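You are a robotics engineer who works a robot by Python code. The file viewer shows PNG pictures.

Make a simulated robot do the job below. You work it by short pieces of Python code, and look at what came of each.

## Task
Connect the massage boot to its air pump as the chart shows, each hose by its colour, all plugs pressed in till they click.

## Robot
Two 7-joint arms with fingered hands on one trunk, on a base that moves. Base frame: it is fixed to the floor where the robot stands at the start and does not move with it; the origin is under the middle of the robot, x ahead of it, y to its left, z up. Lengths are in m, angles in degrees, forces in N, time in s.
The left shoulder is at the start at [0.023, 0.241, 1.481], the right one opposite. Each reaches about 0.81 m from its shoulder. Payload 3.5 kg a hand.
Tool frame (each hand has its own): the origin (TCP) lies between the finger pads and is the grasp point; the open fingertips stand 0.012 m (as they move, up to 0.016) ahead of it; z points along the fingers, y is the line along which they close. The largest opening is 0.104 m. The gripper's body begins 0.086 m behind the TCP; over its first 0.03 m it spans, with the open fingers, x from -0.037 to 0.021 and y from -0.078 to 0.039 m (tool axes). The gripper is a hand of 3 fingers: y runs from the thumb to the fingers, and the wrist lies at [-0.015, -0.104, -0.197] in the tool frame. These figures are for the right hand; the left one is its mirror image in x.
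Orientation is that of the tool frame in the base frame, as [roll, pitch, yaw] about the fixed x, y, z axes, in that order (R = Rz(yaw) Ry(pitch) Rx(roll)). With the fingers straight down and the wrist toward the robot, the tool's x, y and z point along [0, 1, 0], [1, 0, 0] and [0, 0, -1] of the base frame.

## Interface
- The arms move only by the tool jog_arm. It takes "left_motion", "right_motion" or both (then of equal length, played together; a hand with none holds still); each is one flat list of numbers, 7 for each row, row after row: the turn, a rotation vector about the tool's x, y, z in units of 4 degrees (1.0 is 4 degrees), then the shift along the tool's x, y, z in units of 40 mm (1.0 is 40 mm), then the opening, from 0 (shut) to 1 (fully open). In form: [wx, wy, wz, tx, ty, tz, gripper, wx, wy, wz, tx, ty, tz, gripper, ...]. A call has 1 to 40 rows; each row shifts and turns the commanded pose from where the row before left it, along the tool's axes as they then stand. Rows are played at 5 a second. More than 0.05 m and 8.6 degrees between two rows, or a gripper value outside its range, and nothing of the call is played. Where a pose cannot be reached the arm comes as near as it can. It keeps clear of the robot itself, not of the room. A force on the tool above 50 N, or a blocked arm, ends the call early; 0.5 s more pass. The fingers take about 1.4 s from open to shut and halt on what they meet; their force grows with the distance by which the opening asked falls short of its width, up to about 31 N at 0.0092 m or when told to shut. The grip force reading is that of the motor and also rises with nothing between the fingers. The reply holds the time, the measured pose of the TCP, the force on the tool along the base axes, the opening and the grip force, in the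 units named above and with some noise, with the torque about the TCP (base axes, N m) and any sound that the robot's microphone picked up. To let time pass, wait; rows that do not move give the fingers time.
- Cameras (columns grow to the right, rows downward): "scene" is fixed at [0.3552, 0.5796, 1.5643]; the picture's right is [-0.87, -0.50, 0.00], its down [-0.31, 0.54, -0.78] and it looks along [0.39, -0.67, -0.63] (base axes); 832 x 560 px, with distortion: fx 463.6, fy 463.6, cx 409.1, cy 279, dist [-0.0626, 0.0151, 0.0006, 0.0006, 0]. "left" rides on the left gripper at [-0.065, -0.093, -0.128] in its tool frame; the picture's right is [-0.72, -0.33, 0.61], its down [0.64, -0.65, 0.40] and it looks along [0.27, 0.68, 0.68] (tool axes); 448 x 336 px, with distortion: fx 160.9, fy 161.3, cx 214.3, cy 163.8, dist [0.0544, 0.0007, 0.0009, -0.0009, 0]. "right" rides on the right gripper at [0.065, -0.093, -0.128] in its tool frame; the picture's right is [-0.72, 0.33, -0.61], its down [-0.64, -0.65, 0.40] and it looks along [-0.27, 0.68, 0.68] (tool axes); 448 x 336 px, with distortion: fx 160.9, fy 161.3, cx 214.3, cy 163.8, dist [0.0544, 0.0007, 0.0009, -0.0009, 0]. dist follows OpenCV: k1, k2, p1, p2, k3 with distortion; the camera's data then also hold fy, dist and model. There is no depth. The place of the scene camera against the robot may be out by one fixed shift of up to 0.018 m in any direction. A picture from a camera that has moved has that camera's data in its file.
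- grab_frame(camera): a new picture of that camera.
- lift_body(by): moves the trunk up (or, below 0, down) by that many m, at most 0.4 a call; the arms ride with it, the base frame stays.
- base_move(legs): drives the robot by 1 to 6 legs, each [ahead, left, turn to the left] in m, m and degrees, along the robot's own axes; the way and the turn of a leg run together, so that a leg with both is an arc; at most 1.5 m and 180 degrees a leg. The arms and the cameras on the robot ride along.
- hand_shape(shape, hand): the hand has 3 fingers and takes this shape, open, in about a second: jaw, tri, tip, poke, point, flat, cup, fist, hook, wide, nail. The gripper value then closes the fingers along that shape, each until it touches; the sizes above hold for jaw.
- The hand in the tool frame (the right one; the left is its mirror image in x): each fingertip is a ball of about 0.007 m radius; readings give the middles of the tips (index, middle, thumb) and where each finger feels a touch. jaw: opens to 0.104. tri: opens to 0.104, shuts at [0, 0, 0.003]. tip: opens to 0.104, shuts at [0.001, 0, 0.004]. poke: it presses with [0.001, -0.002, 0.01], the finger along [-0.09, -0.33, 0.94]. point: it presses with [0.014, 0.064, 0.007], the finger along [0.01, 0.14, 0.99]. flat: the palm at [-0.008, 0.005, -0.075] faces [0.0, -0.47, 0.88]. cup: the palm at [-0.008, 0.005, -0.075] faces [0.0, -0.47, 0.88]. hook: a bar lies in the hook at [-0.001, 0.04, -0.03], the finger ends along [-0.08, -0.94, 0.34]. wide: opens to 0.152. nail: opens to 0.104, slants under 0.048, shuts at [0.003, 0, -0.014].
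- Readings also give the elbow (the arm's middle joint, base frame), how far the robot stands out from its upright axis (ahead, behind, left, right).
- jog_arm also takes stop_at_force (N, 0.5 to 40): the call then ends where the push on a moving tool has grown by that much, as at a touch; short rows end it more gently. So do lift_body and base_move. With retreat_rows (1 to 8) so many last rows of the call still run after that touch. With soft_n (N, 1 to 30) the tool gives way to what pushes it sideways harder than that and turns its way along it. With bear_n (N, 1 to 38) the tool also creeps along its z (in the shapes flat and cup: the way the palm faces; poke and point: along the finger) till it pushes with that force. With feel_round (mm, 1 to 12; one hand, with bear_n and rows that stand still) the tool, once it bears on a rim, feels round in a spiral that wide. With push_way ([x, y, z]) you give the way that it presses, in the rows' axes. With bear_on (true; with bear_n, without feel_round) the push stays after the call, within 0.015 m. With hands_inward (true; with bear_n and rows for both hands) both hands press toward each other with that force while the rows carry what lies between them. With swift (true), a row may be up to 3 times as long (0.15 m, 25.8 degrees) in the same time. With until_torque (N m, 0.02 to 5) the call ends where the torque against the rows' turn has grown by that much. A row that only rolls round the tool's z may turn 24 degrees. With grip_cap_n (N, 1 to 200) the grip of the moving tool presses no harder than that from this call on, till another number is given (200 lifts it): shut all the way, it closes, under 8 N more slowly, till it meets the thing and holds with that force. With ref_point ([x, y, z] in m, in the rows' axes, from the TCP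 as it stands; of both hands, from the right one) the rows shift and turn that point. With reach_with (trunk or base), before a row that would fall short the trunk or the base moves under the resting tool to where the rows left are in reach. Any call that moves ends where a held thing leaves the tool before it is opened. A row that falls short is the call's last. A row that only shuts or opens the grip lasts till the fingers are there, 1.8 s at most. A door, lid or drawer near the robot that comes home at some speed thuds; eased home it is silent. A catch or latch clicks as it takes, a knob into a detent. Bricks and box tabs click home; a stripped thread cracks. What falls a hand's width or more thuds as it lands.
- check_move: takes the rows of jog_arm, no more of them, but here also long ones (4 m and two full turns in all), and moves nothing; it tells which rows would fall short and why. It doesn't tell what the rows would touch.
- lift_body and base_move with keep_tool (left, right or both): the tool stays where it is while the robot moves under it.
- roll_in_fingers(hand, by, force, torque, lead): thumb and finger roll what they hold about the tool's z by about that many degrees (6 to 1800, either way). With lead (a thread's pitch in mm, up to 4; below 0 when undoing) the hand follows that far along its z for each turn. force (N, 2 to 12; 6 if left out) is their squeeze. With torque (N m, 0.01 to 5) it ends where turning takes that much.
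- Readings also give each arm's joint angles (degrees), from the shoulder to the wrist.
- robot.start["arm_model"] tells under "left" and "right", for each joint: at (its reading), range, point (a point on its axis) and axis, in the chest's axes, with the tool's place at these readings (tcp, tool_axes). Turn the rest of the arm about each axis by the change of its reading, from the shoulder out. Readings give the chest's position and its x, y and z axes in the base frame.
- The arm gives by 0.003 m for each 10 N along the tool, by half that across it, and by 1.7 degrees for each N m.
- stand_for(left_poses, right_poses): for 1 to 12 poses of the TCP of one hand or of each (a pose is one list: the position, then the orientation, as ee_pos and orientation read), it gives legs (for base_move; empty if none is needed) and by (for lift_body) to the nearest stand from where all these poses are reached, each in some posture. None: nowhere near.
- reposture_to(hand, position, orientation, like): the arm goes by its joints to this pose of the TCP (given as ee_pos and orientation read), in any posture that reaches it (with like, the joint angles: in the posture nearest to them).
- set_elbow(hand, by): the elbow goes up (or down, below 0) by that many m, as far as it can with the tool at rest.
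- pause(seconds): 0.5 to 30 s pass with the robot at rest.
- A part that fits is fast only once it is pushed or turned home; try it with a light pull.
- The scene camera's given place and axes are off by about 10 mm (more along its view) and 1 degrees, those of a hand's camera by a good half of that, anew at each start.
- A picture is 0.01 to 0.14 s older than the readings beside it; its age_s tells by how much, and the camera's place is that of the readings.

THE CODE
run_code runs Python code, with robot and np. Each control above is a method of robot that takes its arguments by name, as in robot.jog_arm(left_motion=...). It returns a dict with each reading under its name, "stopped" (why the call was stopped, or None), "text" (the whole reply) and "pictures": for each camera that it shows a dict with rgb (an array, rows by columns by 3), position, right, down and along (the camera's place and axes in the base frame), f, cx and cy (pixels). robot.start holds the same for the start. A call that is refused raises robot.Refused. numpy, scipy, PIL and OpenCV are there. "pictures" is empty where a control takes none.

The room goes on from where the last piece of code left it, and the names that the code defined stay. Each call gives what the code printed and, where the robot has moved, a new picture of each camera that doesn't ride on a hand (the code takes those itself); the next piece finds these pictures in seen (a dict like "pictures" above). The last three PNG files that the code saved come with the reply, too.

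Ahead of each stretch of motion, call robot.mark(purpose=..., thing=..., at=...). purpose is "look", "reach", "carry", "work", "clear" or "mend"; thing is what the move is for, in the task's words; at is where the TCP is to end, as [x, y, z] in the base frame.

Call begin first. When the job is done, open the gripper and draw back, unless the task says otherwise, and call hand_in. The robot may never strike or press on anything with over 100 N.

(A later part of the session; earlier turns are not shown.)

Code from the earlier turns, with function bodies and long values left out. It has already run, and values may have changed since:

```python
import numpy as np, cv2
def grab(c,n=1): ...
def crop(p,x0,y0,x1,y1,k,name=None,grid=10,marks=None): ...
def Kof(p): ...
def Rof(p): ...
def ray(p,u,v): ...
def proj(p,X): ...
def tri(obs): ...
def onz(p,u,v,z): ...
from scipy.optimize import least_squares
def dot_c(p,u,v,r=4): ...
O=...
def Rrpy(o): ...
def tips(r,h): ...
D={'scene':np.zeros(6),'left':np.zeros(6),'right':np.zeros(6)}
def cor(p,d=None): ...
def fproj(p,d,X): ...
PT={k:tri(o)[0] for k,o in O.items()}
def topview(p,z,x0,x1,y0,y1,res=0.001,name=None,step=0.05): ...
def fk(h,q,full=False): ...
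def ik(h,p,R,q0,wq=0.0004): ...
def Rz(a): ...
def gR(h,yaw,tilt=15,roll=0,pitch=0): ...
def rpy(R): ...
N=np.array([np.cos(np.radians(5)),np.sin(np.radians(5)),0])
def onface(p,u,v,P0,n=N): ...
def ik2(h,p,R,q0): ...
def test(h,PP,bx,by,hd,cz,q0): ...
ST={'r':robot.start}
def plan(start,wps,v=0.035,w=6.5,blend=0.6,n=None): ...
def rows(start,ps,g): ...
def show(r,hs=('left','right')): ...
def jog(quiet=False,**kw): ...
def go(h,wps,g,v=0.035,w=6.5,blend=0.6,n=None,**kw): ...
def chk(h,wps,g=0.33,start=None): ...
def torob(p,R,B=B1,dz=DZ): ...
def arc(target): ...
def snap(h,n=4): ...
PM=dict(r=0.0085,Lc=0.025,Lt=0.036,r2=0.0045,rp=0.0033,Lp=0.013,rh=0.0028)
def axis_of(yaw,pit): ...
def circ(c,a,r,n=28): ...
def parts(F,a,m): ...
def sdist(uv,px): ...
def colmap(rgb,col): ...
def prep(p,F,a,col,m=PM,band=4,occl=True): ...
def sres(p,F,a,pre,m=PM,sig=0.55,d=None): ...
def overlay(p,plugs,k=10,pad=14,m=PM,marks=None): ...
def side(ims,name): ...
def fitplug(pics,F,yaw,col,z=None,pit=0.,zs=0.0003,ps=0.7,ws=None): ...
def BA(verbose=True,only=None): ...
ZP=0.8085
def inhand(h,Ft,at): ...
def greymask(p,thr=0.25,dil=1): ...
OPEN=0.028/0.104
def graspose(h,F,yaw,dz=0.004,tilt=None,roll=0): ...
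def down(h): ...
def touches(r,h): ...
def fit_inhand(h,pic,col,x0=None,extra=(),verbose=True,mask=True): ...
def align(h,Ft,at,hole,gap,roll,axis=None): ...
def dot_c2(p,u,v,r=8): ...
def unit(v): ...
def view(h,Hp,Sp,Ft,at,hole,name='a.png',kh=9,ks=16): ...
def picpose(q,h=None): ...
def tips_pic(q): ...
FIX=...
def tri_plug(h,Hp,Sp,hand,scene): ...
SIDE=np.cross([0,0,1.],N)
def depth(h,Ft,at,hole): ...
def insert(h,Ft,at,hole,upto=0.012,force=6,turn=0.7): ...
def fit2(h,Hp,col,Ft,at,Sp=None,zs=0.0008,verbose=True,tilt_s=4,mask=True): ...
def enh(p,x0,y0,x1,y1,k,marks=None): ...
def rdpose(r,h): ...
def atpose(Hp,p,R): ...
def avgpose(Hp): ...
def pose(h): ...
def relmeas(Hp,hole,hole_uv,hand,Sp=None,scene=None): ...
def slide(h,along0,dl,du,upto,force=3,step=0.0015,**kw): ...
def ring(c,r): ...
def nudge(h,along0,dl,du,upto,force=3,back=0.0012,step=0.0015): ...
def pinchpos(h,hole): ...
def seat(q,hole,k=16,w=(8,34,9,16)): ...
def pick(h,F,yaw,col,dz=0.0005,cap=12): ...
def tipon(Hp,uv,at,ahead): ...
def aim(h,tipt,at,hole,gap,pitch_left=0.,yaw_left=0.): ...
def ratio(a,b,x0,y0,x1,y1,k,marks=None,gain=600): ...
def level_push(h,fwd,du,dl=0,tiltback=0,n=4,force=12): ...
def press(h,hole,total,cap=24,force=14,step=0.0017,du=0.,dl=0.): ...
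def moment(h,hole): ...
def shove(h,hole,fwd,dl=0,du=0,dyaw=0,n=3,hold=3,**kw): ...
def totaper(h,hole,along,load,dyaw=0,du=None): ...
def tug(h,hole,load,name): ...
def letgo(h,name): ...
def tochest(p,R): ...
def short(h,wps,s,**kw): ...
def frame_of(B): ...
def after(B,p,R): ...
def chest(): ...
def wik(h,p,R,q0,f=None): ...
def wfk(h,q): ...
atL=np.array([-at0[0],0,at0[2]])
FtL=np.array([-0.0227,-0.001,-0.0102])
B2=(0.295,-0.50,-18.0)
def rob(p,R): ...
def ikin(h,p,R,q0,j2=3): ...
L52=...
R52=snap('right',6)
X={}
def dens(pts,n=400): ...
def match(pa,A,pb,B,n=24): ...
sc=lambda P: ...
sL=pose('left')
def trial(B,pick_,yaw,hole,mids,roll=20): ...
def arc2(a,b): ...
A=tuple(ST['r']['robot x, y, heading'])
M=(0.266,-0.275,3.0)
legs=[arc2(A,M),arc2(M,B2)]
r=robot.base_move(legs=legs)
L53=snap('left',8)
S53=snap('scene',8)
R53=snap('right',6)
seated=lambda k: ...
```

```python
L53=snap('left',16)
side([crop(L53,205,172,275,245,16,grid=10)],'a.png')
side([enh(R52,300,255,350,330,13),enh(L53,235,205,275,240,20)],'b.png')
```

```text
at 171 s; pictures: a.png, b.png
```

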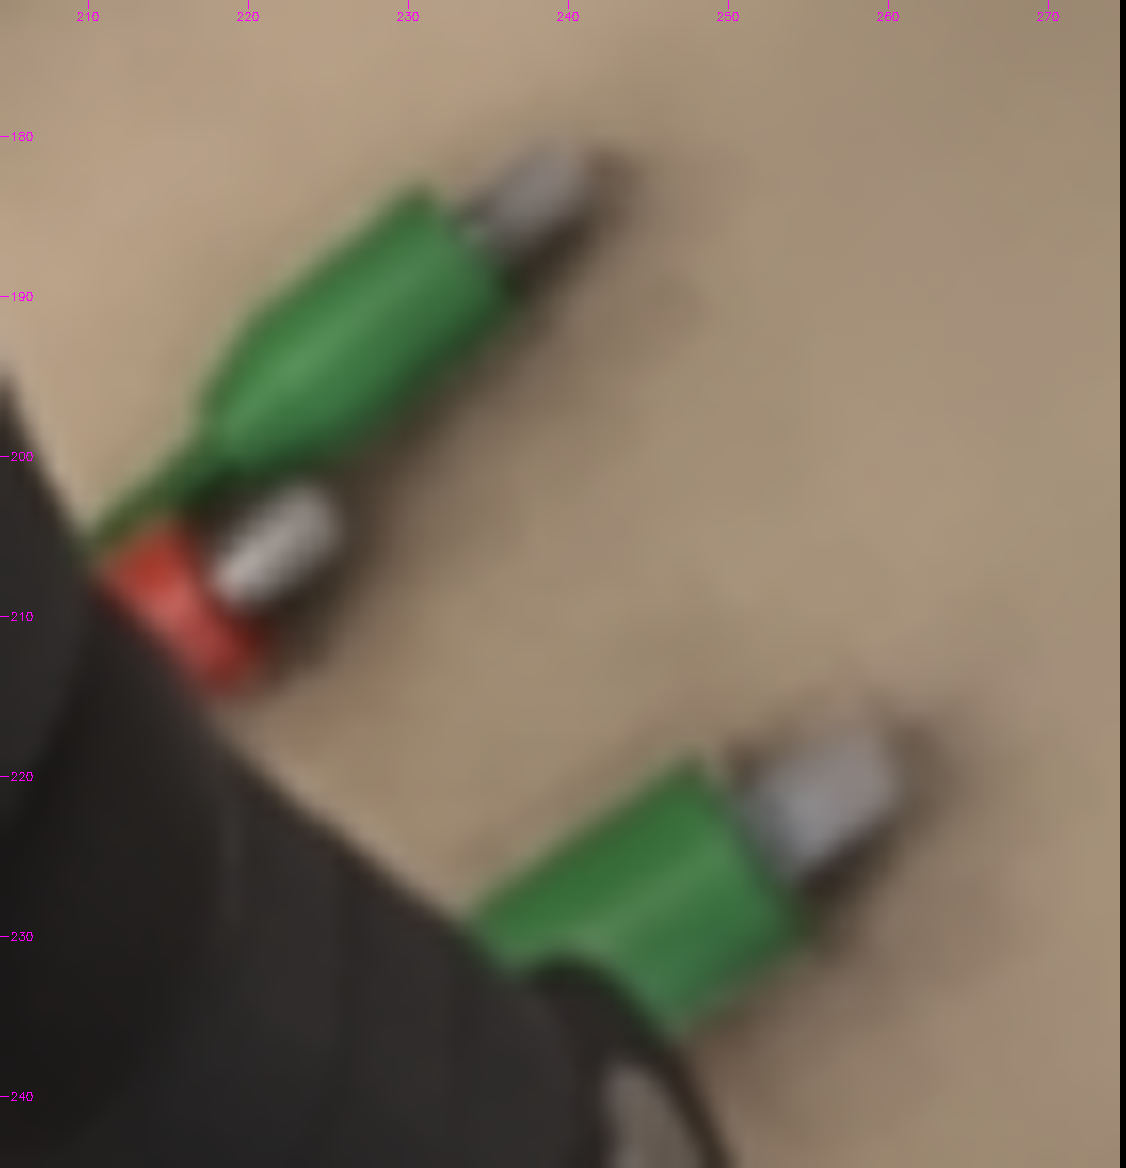

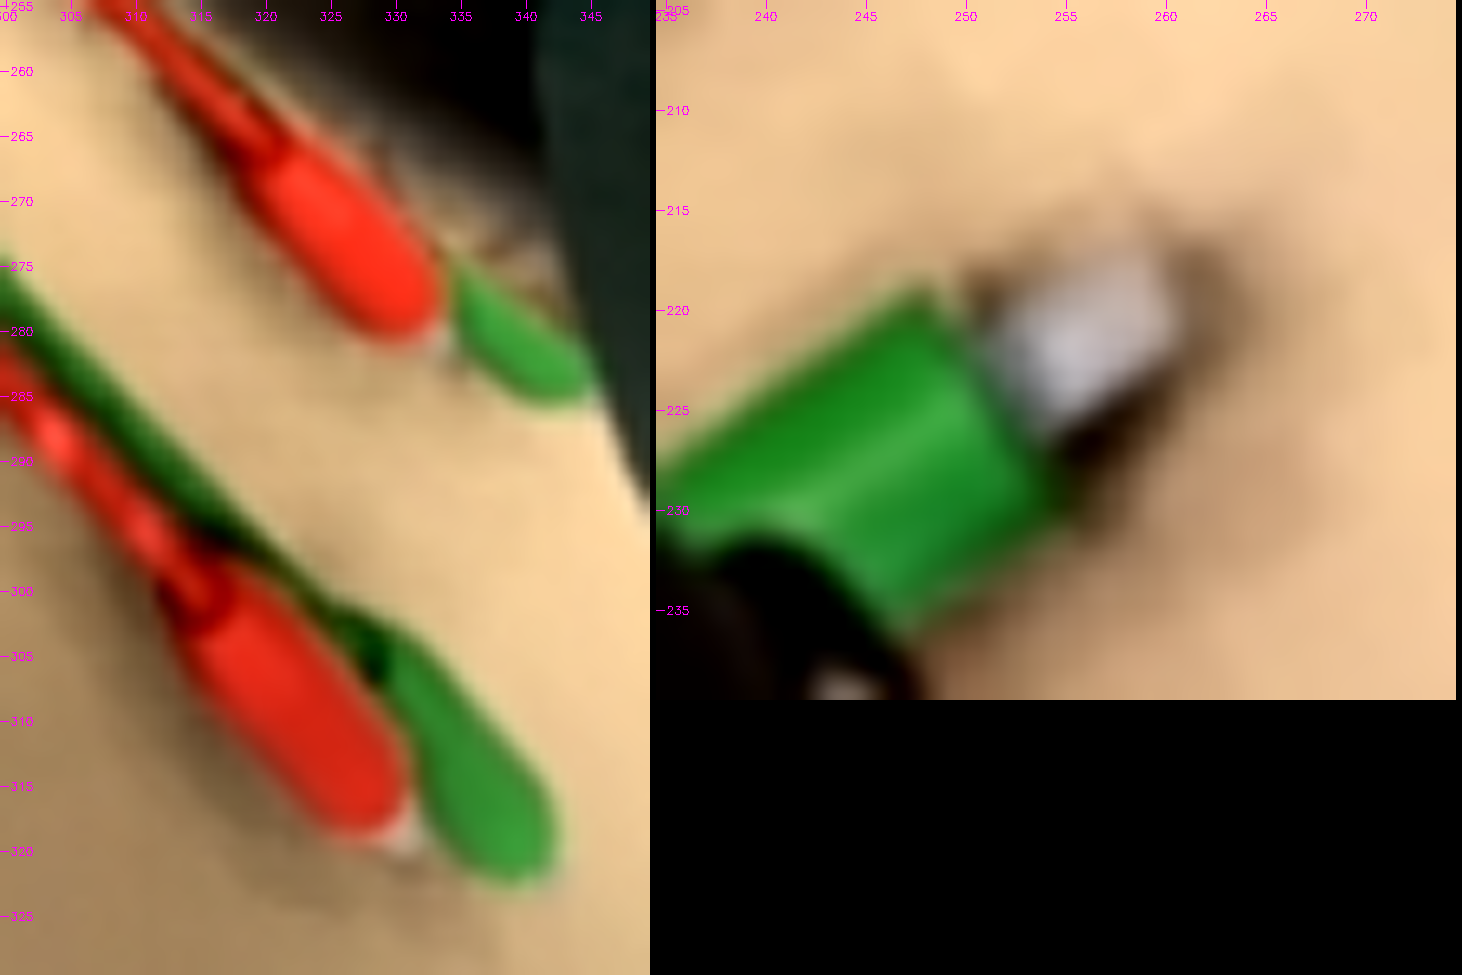

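```python
PT_old={k:v.copy() for k,v in PT.items()}; D_old={k:v.copy() for k,v in D.items()}
O['P3'].append((L53,dot_c2(L53,47,102,6)))
# seated blue plugs as further marks for the left camera
for pic,k in ((L52,'THIGH'),(L53,'P4')):
    pre=prep(pic,PT[k],N,'b'); f=lambda e:sres(pic,PT[k]+Rof(pic)@[e[0],e[1],0],N,pre)
    e=least_squares(f,[0,0],x_scale=0.001,loss='soft_l1',f_scale=0.3).x
    uv=fproj(pic,D['left'],PT[k]+Rof(pic)@[e[0],e[1],0]); print(k,e*1e3,uv-fproj(pic,D['left'],PT[k])); O[k].append((pic,tuple(uv)))
BA(only=['THIGH','KNEE','FOOT','P1','P3','P4'])
print({k:np.round((PT[k]-PT_old[k])*1e3,2) for k in ('THIGH','KNEE','FOOT','P1','P3','P4')})
greymask(L53,0.24,1)
for k,F0 in (('g2',[0.604,-0.559,ZP]),('g1',[0.672,-0.562,ZP])):
    a=fitplug([L53],F0,-88,'g',z=ZP); b=fitplug([S53],F0,-88,'g',z=ZP); print(k,a,b); X[k]=a
side([overlay(L53,[(X[k][:3],axis_of(*X[k][3:])) for k in ('g1','g2')],k=10,pad=8),overlay(S53,[(X[k][:3],axis_of(*X[k][3:])) for k in X],k=16,pad=6)],'a.png')
```

```text
THIGH [0.5591 1.5572] [0.3771 1.0647]
P4 [0.9201 1.6782] [0.5515 0.8941]
cost 36.8 136
scene [3.9659 4.8862 7.6822] [-0.6406 -0.3055 -0.669 ] [2.1278 2.2852 1.4136]
left [-4.2784  0.5912  7.685 ] [-0.4686  0.221   0.4709] [1.0864 0.7542 0.9002]
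right [ 5.9356 -1.6455 -5.3821] [-0.7919  0.0068  0.8743] [0.4475 0.4129 0.6335]
THIGH [0.7112 0.031  0.8407] [0.5 0.4 0.6] [(0.1, -0.1), (0.4, 0.1), (-0.0, -0.1), (-0.2, 0.2), (-0.2, -0.3)]
KNEE [ 0.7268 -0.1479  0.8406] [0.4 0.4 0.6] [(0.0, -0.3), (0.3, 0.2), (0.1, -0.1)]
FOOT [ 0.7581 -0.5057  0.8407] [0.5 0.5 0.6] [(-0.0, 0.2), (0.2, 0.1), (0.0, 0.1)]
P1 [ 0.9264 -0.1954  1.0087] [0.5 0.4 0.7] [(0.2, 0.1), (0.3, 0.1), (0.2, -0.1), (-0.4, 0.2), (0.2, -0.1), (-0.7, 0.1)]
P3 [ 0.9387 -0.3345  1.0087] [0.5 0.5 0.7] [(-0.1, -0.0), (0.3, -0.2), (0.1, 0.2), (-0.1, 0.1)]
P4 [ 0.9449 -0.4039  1.0086] [0.5 0.6 0.7] [(-0.1, -0.0), (0.2, -0.1), (0.1, 0.1), (-0.1, -0.2)]
{'THIGH': array([-0.01, -0.4 , -0.25]), 'KNEE': array([-0.07, -0.28, -0.24]), 'FOOT': array([-0.18,  0.02, -0.28]), 'P1': array([-0.13, -0.32, -0.4 ]), 'P3': array([-0.16, -0.11, -0.38]), 'P4': array([-0.2 ,  0.03, -0.44])}
g2 [  0.6048  -0.557    0.8085 -87.8648  -0.001 ] [  0.6055  -0.5668   0.8085 -89.2996  -0.1017]
g1 [  0.6728  -0.5599   0.8085 -79.1668   0.0149] [  0.6726  -0.5666   0.8085 -85.2252  -0.1036]
at 171 s; pictures: a.png
```

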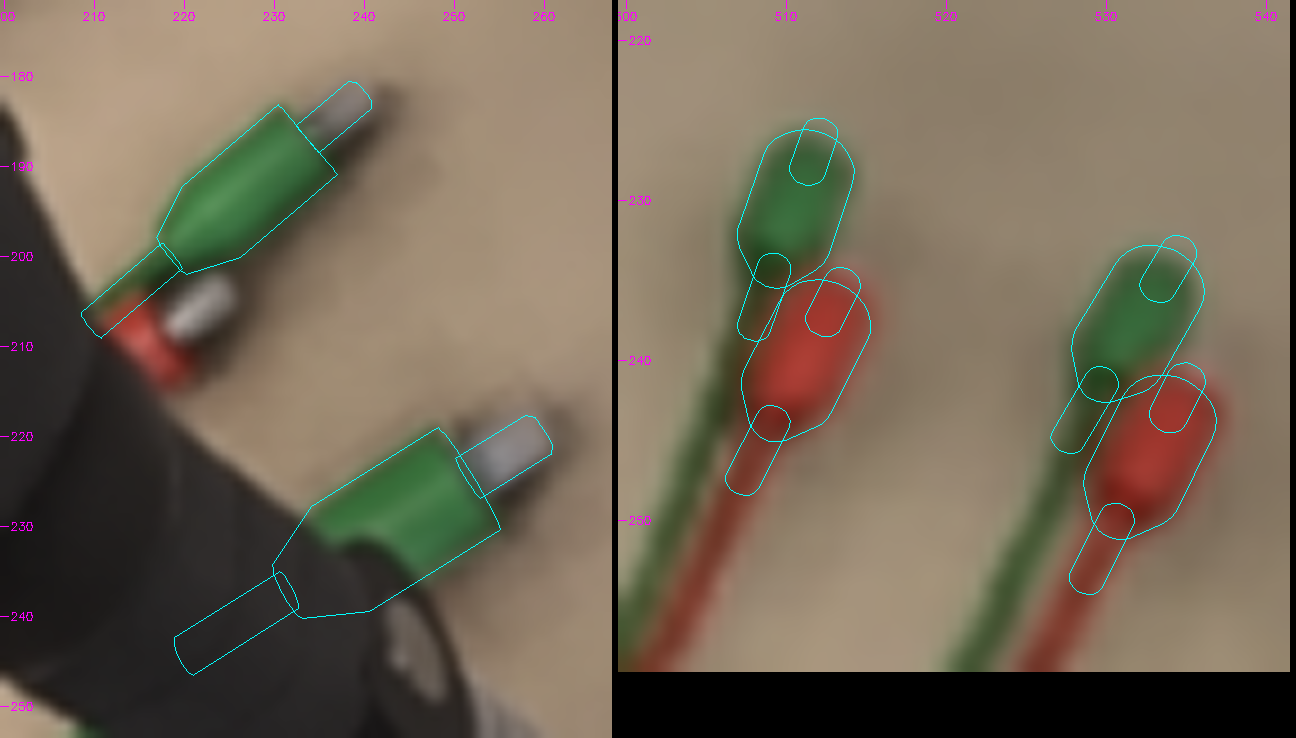

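```python
gg=graspose('left',X['g2'][:3],-88,dz=0.001)
robot.mark(purpose='reach',thing='green plug',at=[float(v) for v in gg[0]])
s=pose('left'); ps=plan(s,[(gg[0]+[0,0,0.032],gg[1])],v=0.02,n=6)
r=jog(left_motion=rows(s,ps,OPEN),grip_cap_n=12)
L54=snap('left',8); S54=snap('scene',6); greymask(L54,0.24,1)
a=fitplug([L54],X['g2'][:3],-88,'g',z=ZP); print(a)
side([overlay(L54,[(a[:3],axis_of(*a[3:])),(X['r2'][:3],axis_of(*X['r2'][3:]))],k=10,pad=12),crop(S54,500,200,570,260,10)],'a.png')
```

```text
t 173.1 stopped None
left [0.6053, -0.54, 0.829] [179.8, 13.2, 92.0] F [-0.6, 0.0, -0.5] T [0.0, 0.01, -0.01] w 0.0312 4.3 q [-4.7, 15.2, -50.3, 109.2, -29.4, -70.9, 81.0] tips [[-0.0011, 0.0199, -0.0133], [0.0091, -0.0019, -0.0467], [-0.0006, -0.0258, -0.0154]]
  > left joints allow a turn about the tool's z of: [360.0, -30.0]
[  0.6045  -0.5577   0.8085 -84.8737  -0.046 ]
at 173 s; pictures: scene, a.png
```

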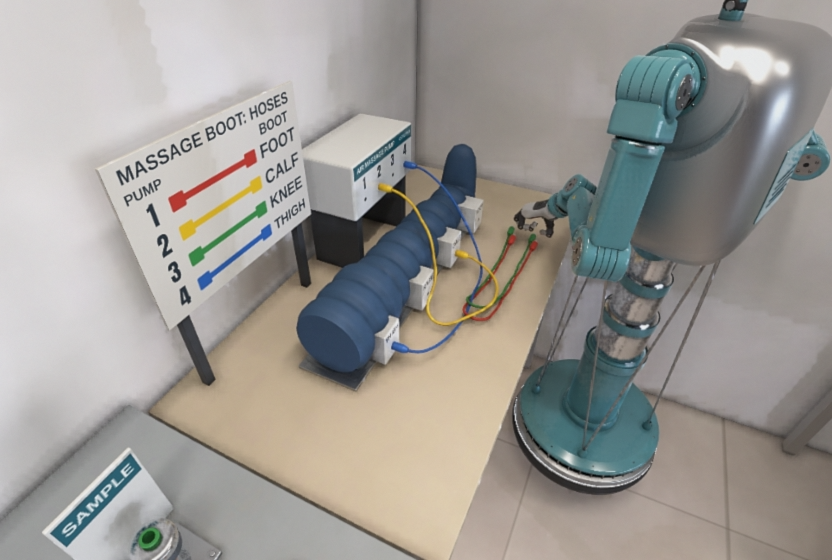

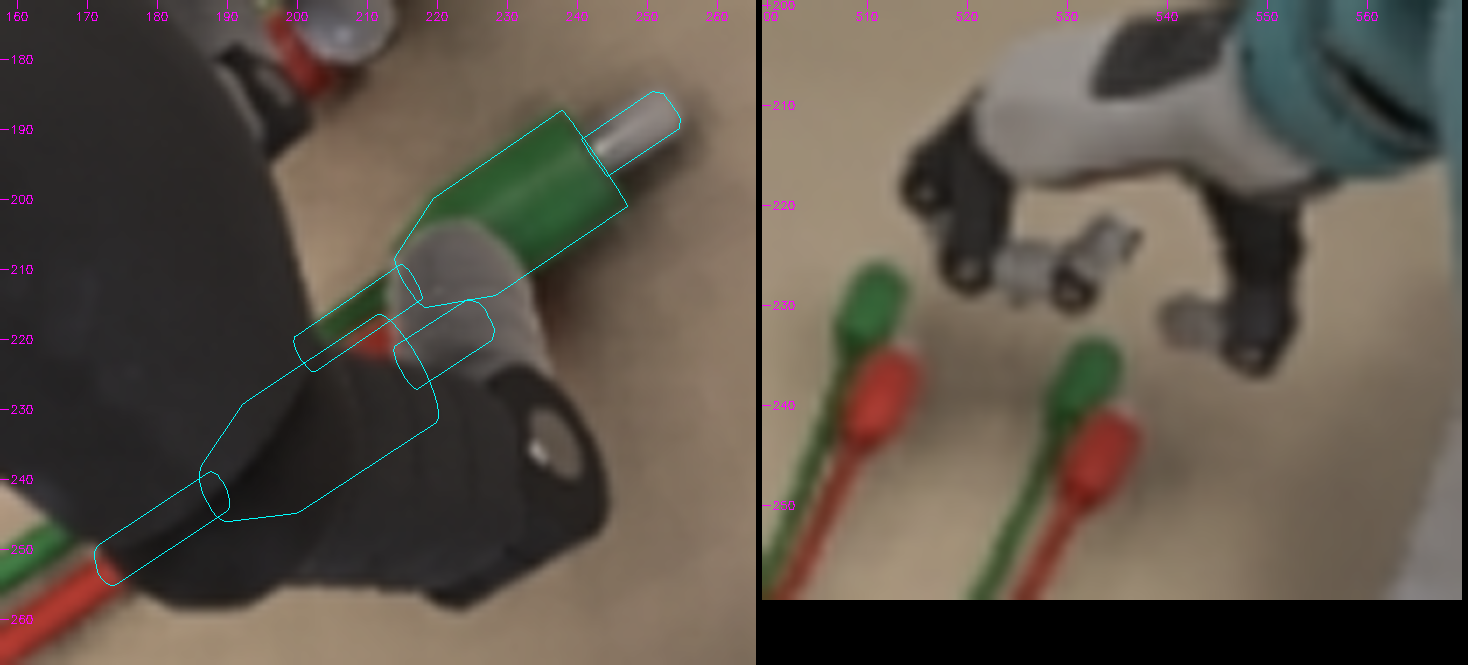

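```python
Fg=np.array([0.6043,-0.5577,ZP])+0.0015*axis_of(-85.5,0)
Ft,at,L55=pick('left',Fg,-85.5,'g',dz=0.001)
S55=snap('scene',6); crop(S55,500,200,570,270,10,name='b.png');
```

```text
t 176.5 stopped None
left [0.6043, -0.5416, 0.7957] [-180.0, 12.9, 94.3] F [-0.4, 1.0, 1.6] T [0.03, -0.03, 0.04] w 0.0124 12.0 q [-5.1, 12.7, -49.9, 101.3, -32.6, -66.7, 85.6] tips [[-0.0041, 0.0128, -0.0145], [0.0089, -0.0038, -0.0561], [-0.0024, -0.0138, -0.016]]
  > left_mean force: [-0.36, 0.47, 1.07]
  > left_touch: [[-0.0028, 0.0074, -0.0128], -, [-0.0033, -0.0092, -0.0136]]
  > right_mean force: [0.09, -0.24, -0.14]
  > left joints allow a turn about the tool's z of: [360.0, -30.0]
ball centres [[ 0.617  -0.5414  0.8105]
 [ 0.5903 -0.5414  0.8116]]
F [-0.0194 -0.0023 -0.0111] yaw -3.1 tilt 13.0 ahead of pinch 16.9
at 177 s; pictures: scene, a.png, b.png
```

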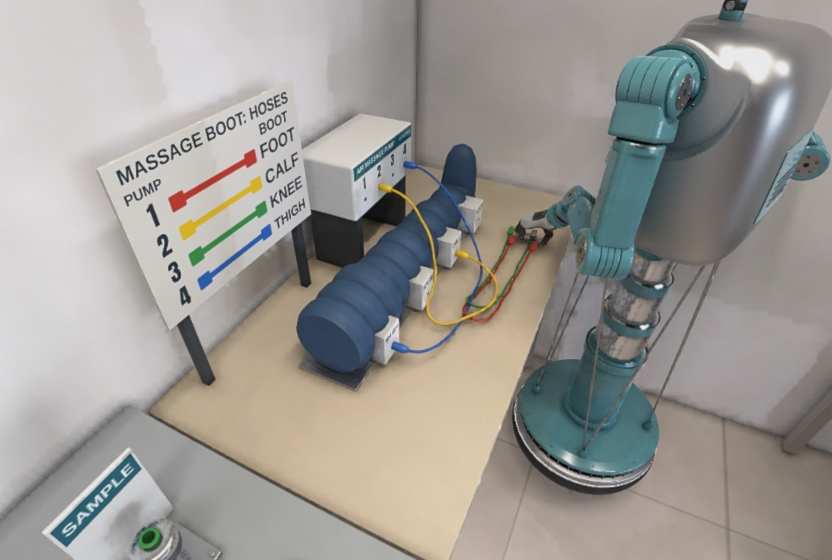

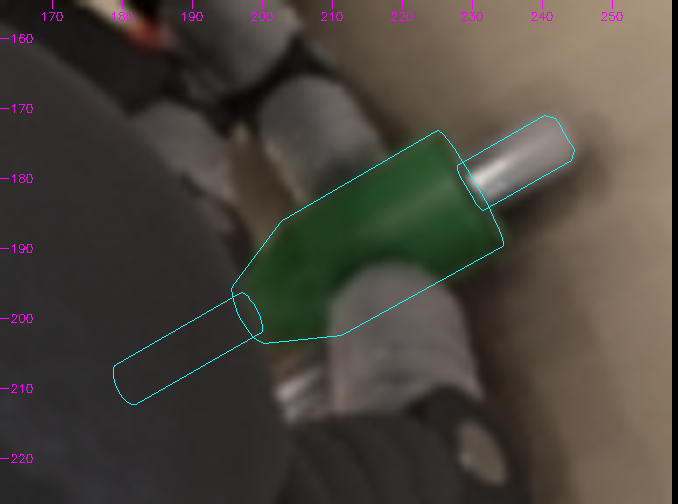

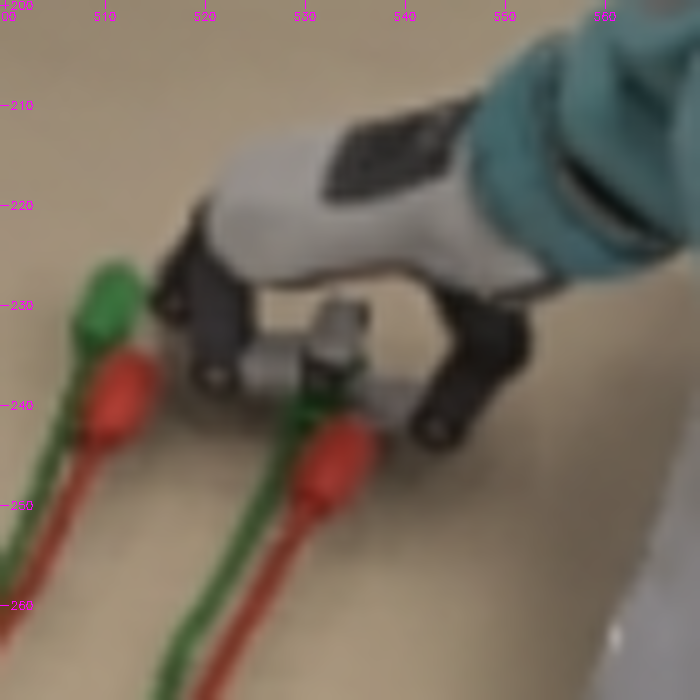

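```python
s=pose('left'); p,R=s
T5=align('left',Ft,at,PT['KNEE'],0.032,20); print(T5[0])
wps=[(p+[0.002,0,0.03],R),(np.array([0.632,-0.43,0.885]),gR('left',-42,13,10)),(np.array([0.632,-0.28,0.90]),gR('left',-5,13,18)),(np.array([0.642,-0.168,0.868]),T5[1]),T5]
n,t,ps=short('left',wps,s,v=0.028,w=6); print(n,t,len(ps))
if n==0:
    robot.mark(purpose='carry',thing='green plug to the boot socket KNEE',at=[float(v) for v in T5[0]])
    r=jog(left_motion=rows(s,ps,0.0))
    L56=snap('left',8); S56=snap('scene',8)
    view('left',L56,S56,Ft,at,PT['KNEE'],name='a.png',kh=9,ks=16)
    side([crop(L56,60,40,380,330,3,grid=40),crop(S56,390,200,560,370,4,grid=20)],'b.png')
```

```text
[ 0.6649 -0.1572  0.8258]
0 every row is in reach 23
t 181.5 stopped None
left [0.6657, -0.1566, 0.824] [-159.8, 11.0, -167.8] F [0.2, -0.5, -0.8] T [0.0, -0.04, 0.04] w 0.0119 12.3 q [-21.3, 14.5, 18.3, 112.4, 0.7, -87.8, 110.7] tips [[-0.004, 0.0125, -0.0137], [0.0089, -0.0028, -0.0573], [-0.0031, -0.0141, -0.0141]]
  > left_touch: [[-0.0039, 0.0073, -0.0128], -, [-0.0037, -0.0087, -0.014]]
  > left joints allow a turn about the tool's z of: [360.0, -50.0]
left tip,front,tail,hole [[243.2, 173.6], [229.6, 181.3], [198.1, 199.2], [275.7, 155.2]]
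scene tip,front,tail,hole [[439.9, 298.0], [445.5, 299.8], [459.3, 304.2], [427.7, 293.2]]
tip - hole: along -31.2 left 0.6 up -2.5 mm; axis yaw 4.9 pitch -0.2
at 182 s; pictures: scene, a.png, b.png
```

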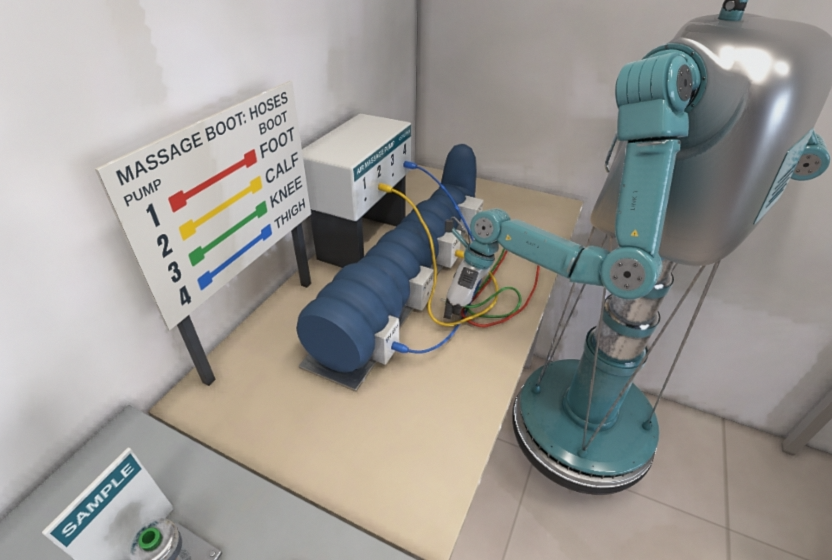

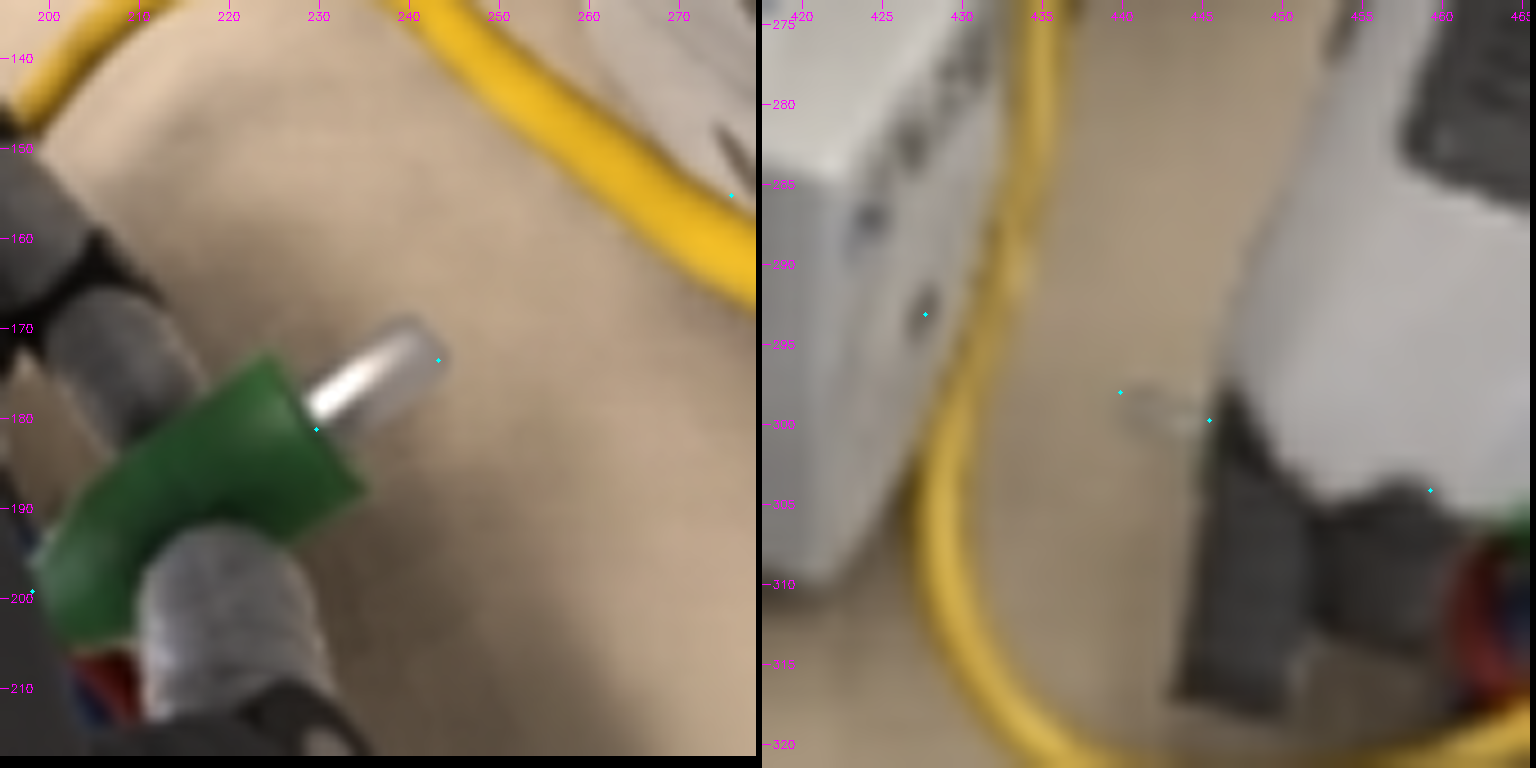

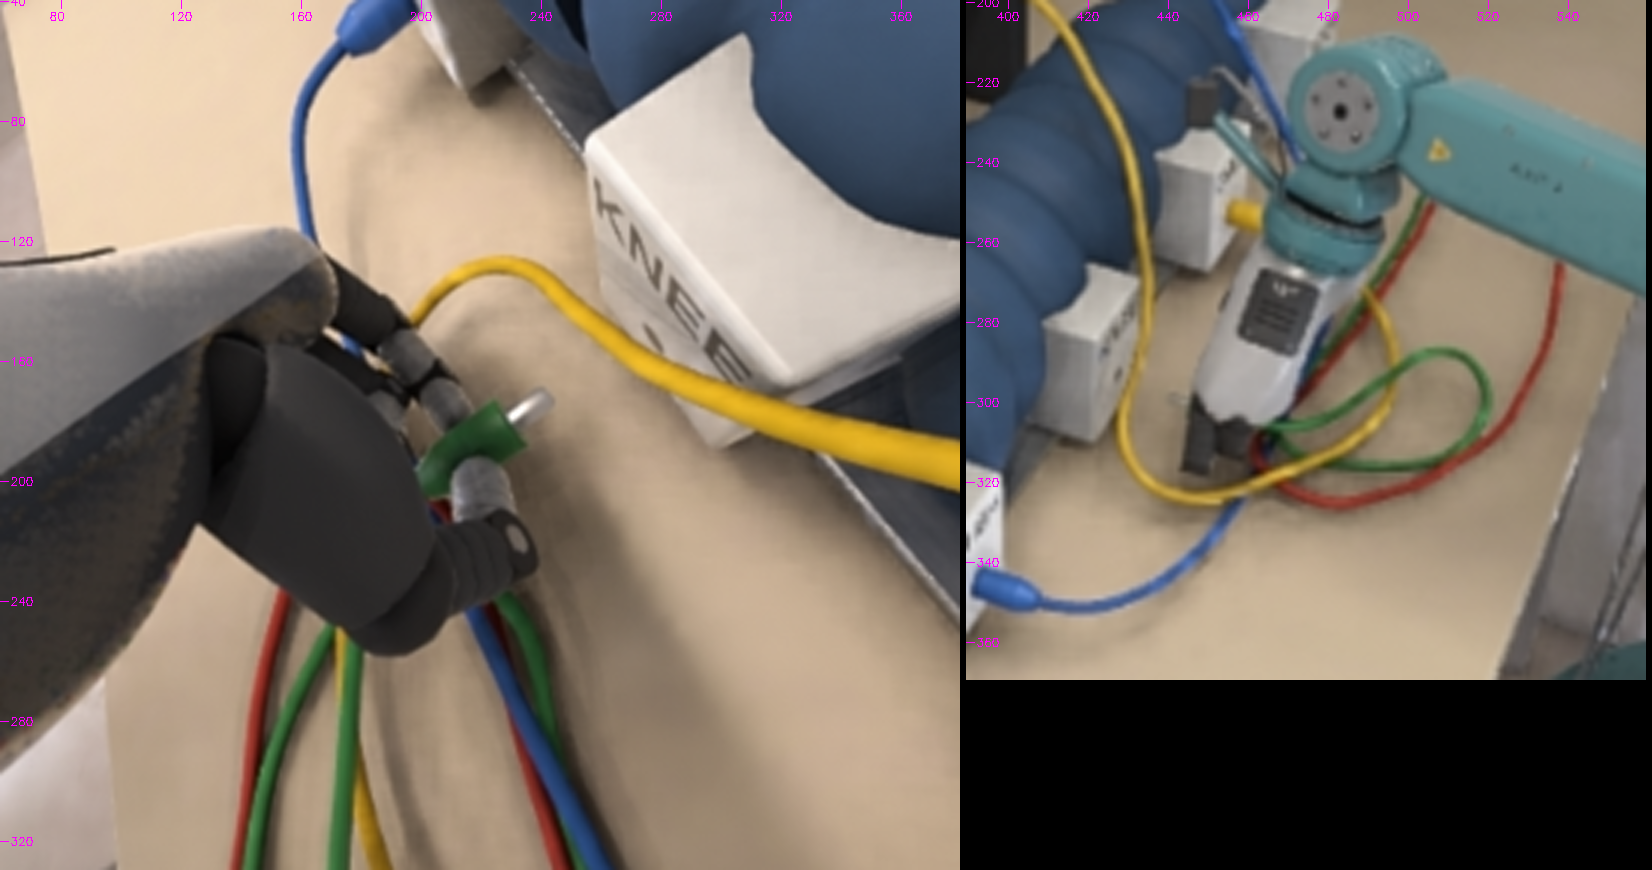

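```python
S56=snap('scene',16)
side([enh(L56,222,142,286,194,12),enh(S56,422,286,452,310,24)],'a.png')
Ft,at=fit2('left',L56,'g',Ft,at)
print(picpose(L56)[0],avgpose(L56)[0],pose('left')[0],pose('left')[0])
```

```text
F [-0.0191 -0.0004 -0.0103] yaw 3.1 tilt 12.9 ahead of pinch 16.1
[ 0.6655 -0.1563  0.8229] [ 0.6656 -0.1565  0.8235] [ 0.6656 -0.1565  0.8235] [ 0.6656 -0.1565  0.8235]
at 182 s; pictures: a.png
```

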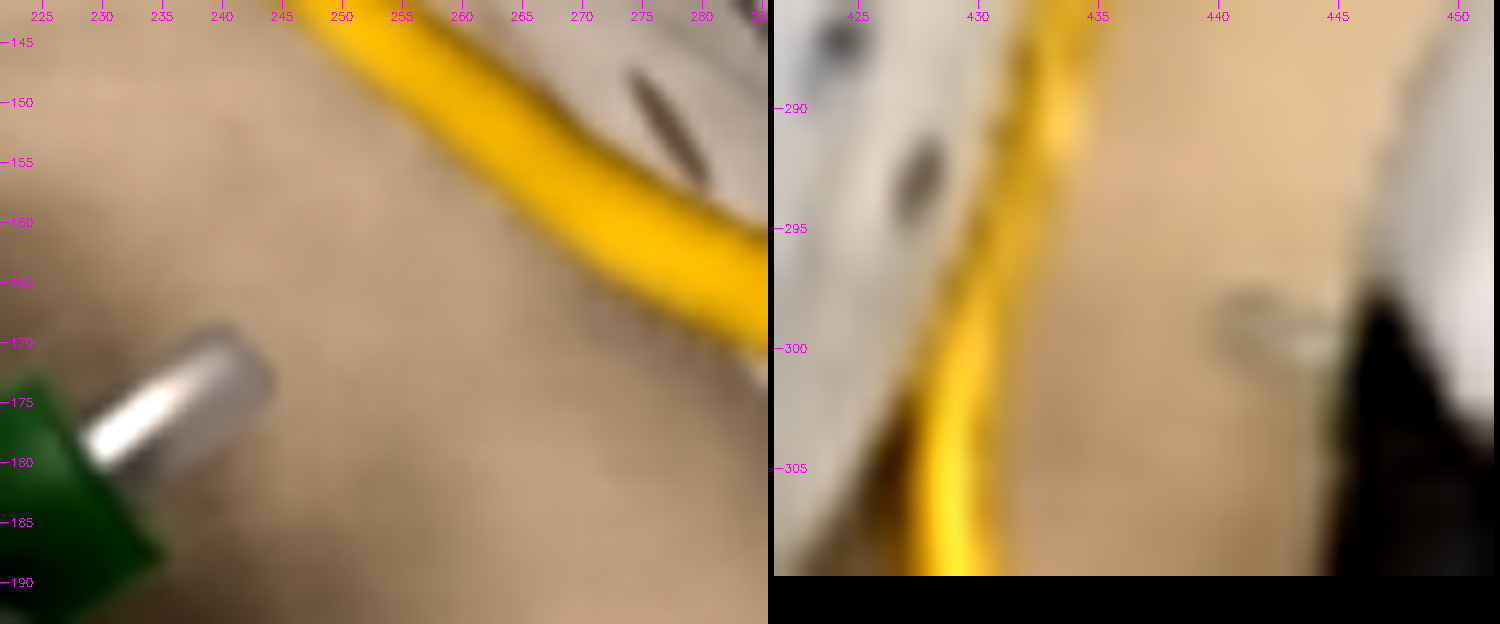

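```python
mk=fproj(L56,D['left'],np.array([PT[k] for k in ('kneeTL','kneeTR','kneeBL')])); print(mk)
side([crop(L56,245,72,275,102,16,grid=5,marks=mk),crop(L56,308,153,338,183,16,grid=5,marks=mk),overlay(L56,[(PT['THIGH'],N)],k=9,pad=10)],'a.png')
side([overlay(L56,[(lambda p,R:(p+R@Ft,R@at))(*picpose(L56))],k=12,pad=12)],'b.png')
for pic,uv in O['kneeTL']+O['kneeTR']: print(pic['cam'],uv)
```

```text
[[253.4193  88.4803]
 [322.1059 173.0686]
 [259.9695 138.4871]]
scene (421.5, 284.7)
left (211, 71.5)
right (151.5, 42)
scene (433.3, 269.5)
left (227, 53)
right (171.5, 57.3)
at 182 s; pictures: a.png, b.png
```

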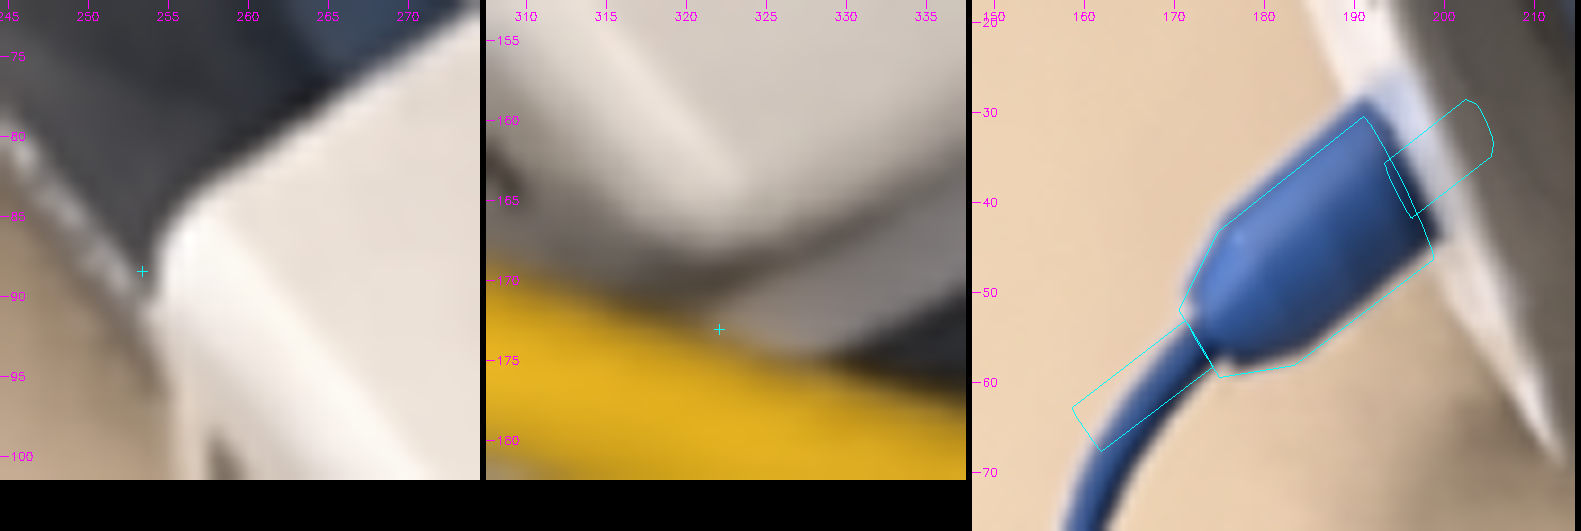

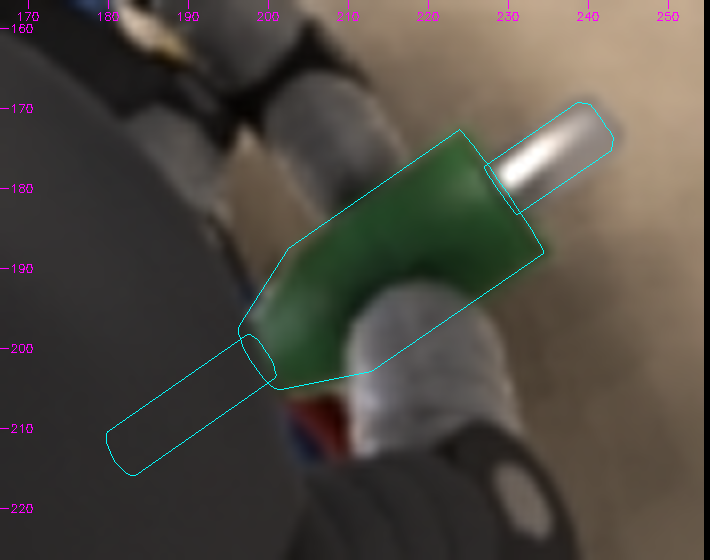

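```python
def seated_obs(pic,k,col):
    e=np.zeros(2)
    for it in range(2):
        pre=prep(pic,PT[k]+Rof(pic)@[e[0],e[1],0],N,col); f=lambda e:sres(pic,PT[k]+Rof(pic)@[e[0],e[1],0],N,pre)
        e=least_squares(f,e,x_scale=0.001,loss='soft_l1',f_scale=0.3).x
    uv=fproj(pic,D[pic['cam']],PT[k]+Rof(pic)@[e[0],e[1],0]); print(k,uv-fproj(pic,D[pic['cam']],PT[k])); return tuple(uv)
L56.pop('mask',None)
L56a=atpose(L56,*avgpose(L56))
O['KNEE'].append((L56a,(277.2,152.2))); O['THIGH'].append((L56a,seated_obs(L56a,'THIGH','b')))
BA(only=['THIGH','KNEE','FOOT','P1','P3','P4'])
print({k:np.round((PT[k]-PT_old[k])*1e3,2) for k in ('THIGH','KNEE','FOOT','P1','P3','P4')})
Ft,at=fit2('left',L56,'g',Ft,at)
p,R,out=relmeas(L56,PT['KNEE'],(277.2,152.2),[(242.0,170.7),(229.3,180.0)],S56,[(440.2,298.7),(445.8,300.3)])
E=p+R@(Ft+at*0.014)-PT['KNEE']; print('tip by hand fit',np.array([E@N,E@SIDE,E[2]])*1e3, 'axis',np.degrees(np.arctan2((R@at)[1],(R@at)[0])),np.degrees(np.arcsin((R@at)[2])))
```

```text
THIGH [ 0.7808 -2.3834]
cost 43.9 140
scene [4.2696 5.3572 7.1005] [-0.6334 -0.3475 -0.6648] [2.0585 2.2541 1.4036]
left [-5.2087  2.2107  8.7006] [-0.2973  0.2603  0.4797] [0.7175 0.5953 0.7407]
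right [ 5.4912 -1.5985 -5.4388] [-0.7668 -0.0036  0.8718] [0.4344 0.3997 0.6123]
THIGH [0.7114 0.0318 0.8404] [0.4 0.4 0.6] [(-0.0, 0.0), (0.4, 0.3), (0.0, -0.1), (-0.2, -0.0), (-0.0, -0.9), (-0.2, 0.9)]
KNEE [ 0.7271 -0.1473  0.8404] [0.3 0.3 0.6] [(-0.0, -0.2), (0.3, 0.3), (0.2, -0.1), (-0.3, 0.9)]
FOOT [ 0.7587 -0.5055  0.8404] [0.5 0.5 0.6] [(0.0, 0.1), (0.3, 0.1), (-0.1, 0.3)]
P1 [ 0.9267 -0.195   1.0086] [0.4 0.4 0.7] [(0.2, 0.1), (0.3, 0.4), (0.3, -0.1), (-0.3, 0.1), (0.1, 0.1), (-0.8, -0.0)]
P3 [ 0.9391 -0.334   1.0087] [0.4 0.5 0.7] [(-0.0, -0.0), (0.3, -0.2), (-0.0, 0.4), (-0.3, -0.2)]
P4 [ 0.9452 -0.4034  1.0086] [0.5 0.6 0.7] [(-0.1, -0.0), (0.3, -0.1), (0.1, 0.3), (-0.2, -0.6)]
{'THIGH': array([ 0.2 ,  0.39, -0.55]), 'KNEE': array([ 0.25,  0.32, -0.5 ]), 'FOOT': array([ 0.33,  0.17, -0.59]), 'P1': array([ 0.19,  0.07, -0.47]), 'P3': array([ 0.18,  0.37, -0.47]), 'P4': array([ 0.15,  0.57, -0.5 ])}
F [-0.0178 -0.0007 -0.0105] yaw 3.1 tilt 12.7 ahead of pinch 14.7
pose shift [-0.5027 -0.5649 -0.2631]
along,left,up [-33.1026   1.9143  -2.7078] tool [-0.0323 -0.0006 -0.0088] [array([0.1, 0. ]), array([ 0.2, -0.2])]
along,left,up [-47.2191   0.427   -3.2884] tool [-0.0182 -0.0011 -0.0109] [array([0.2, 0. ]), array([ 0.4, -0.4])]
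pinch [-62.2049  -0.1337  -3.4149]
tip by hand fit [-33.6849   2.0012  -4.3315] axis 10.655162581187572 -1.9583531314391833
at 182 s; pictures: none, as the robot has not moved
```

```python
at=unit([-1,np.tan(np.radians(2.8)),np.tan(np.radians(11))]); tipt=np.array([-0.0322,-0.0004,-0.0085])
g=aim('left',tipt,at,PT['KNEE']+[0.0005,0.0005,0.0003],0.017)
r=go('left',[g],0.0,v=0.007,w=3)
L57=snap('left',8); S57=snap('scene',16)
Ft=tipt-at*PM['Lp']
view('left',L57,S57,Ft,at,PT['KNEE'],name='a.png',kh=9,ks=16)
side([enh(L57,215,142,279,194,12),enh(S57,420,284,450,308,24)],'b.png')
```

```text
plug now: yaw 11.0 pitch -0.2
t 183.1 stopped None
left [0.6788, -0.1549, 0.8281] [-159.6, 11.1, -173.6] F [-0.3, -0.9, -0.3] T [-0.04, 0.05, 0.04] w 0.0118 11.9 q [-20.3, 17.4, 18.2, 110.9, 3.9, -86.1, 105.9] tips [[-0.004, 0.0125, -0.0137], [0.0089, -0.0028, -0.0573], [-0.0031, -0.0141, -0.0141]]
  > left_touch: [[-0.0029, 0.0083, -0.0115], -, [-0.0022, -0.0085, -0.0148]]
  > left joints allow a turn about the tool's z of: [360.0, -50.0]
left tip,front,tail,hole [[241.6, 171.9], [228.8, 180.9], [198.8, 202.4], [259.1, 161.1]]
scene tip,front,tail,hole [[434.6, 295.4], [440.2, 297.1], [453.9, 301.4], [427.7, 293.2]]
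tip - hole: along -17.9 left 0.9 up 0.9 mm; axis yaw 5.2 pitch -0.2
at 189 s; pictures: scene, a.png, b.png
```

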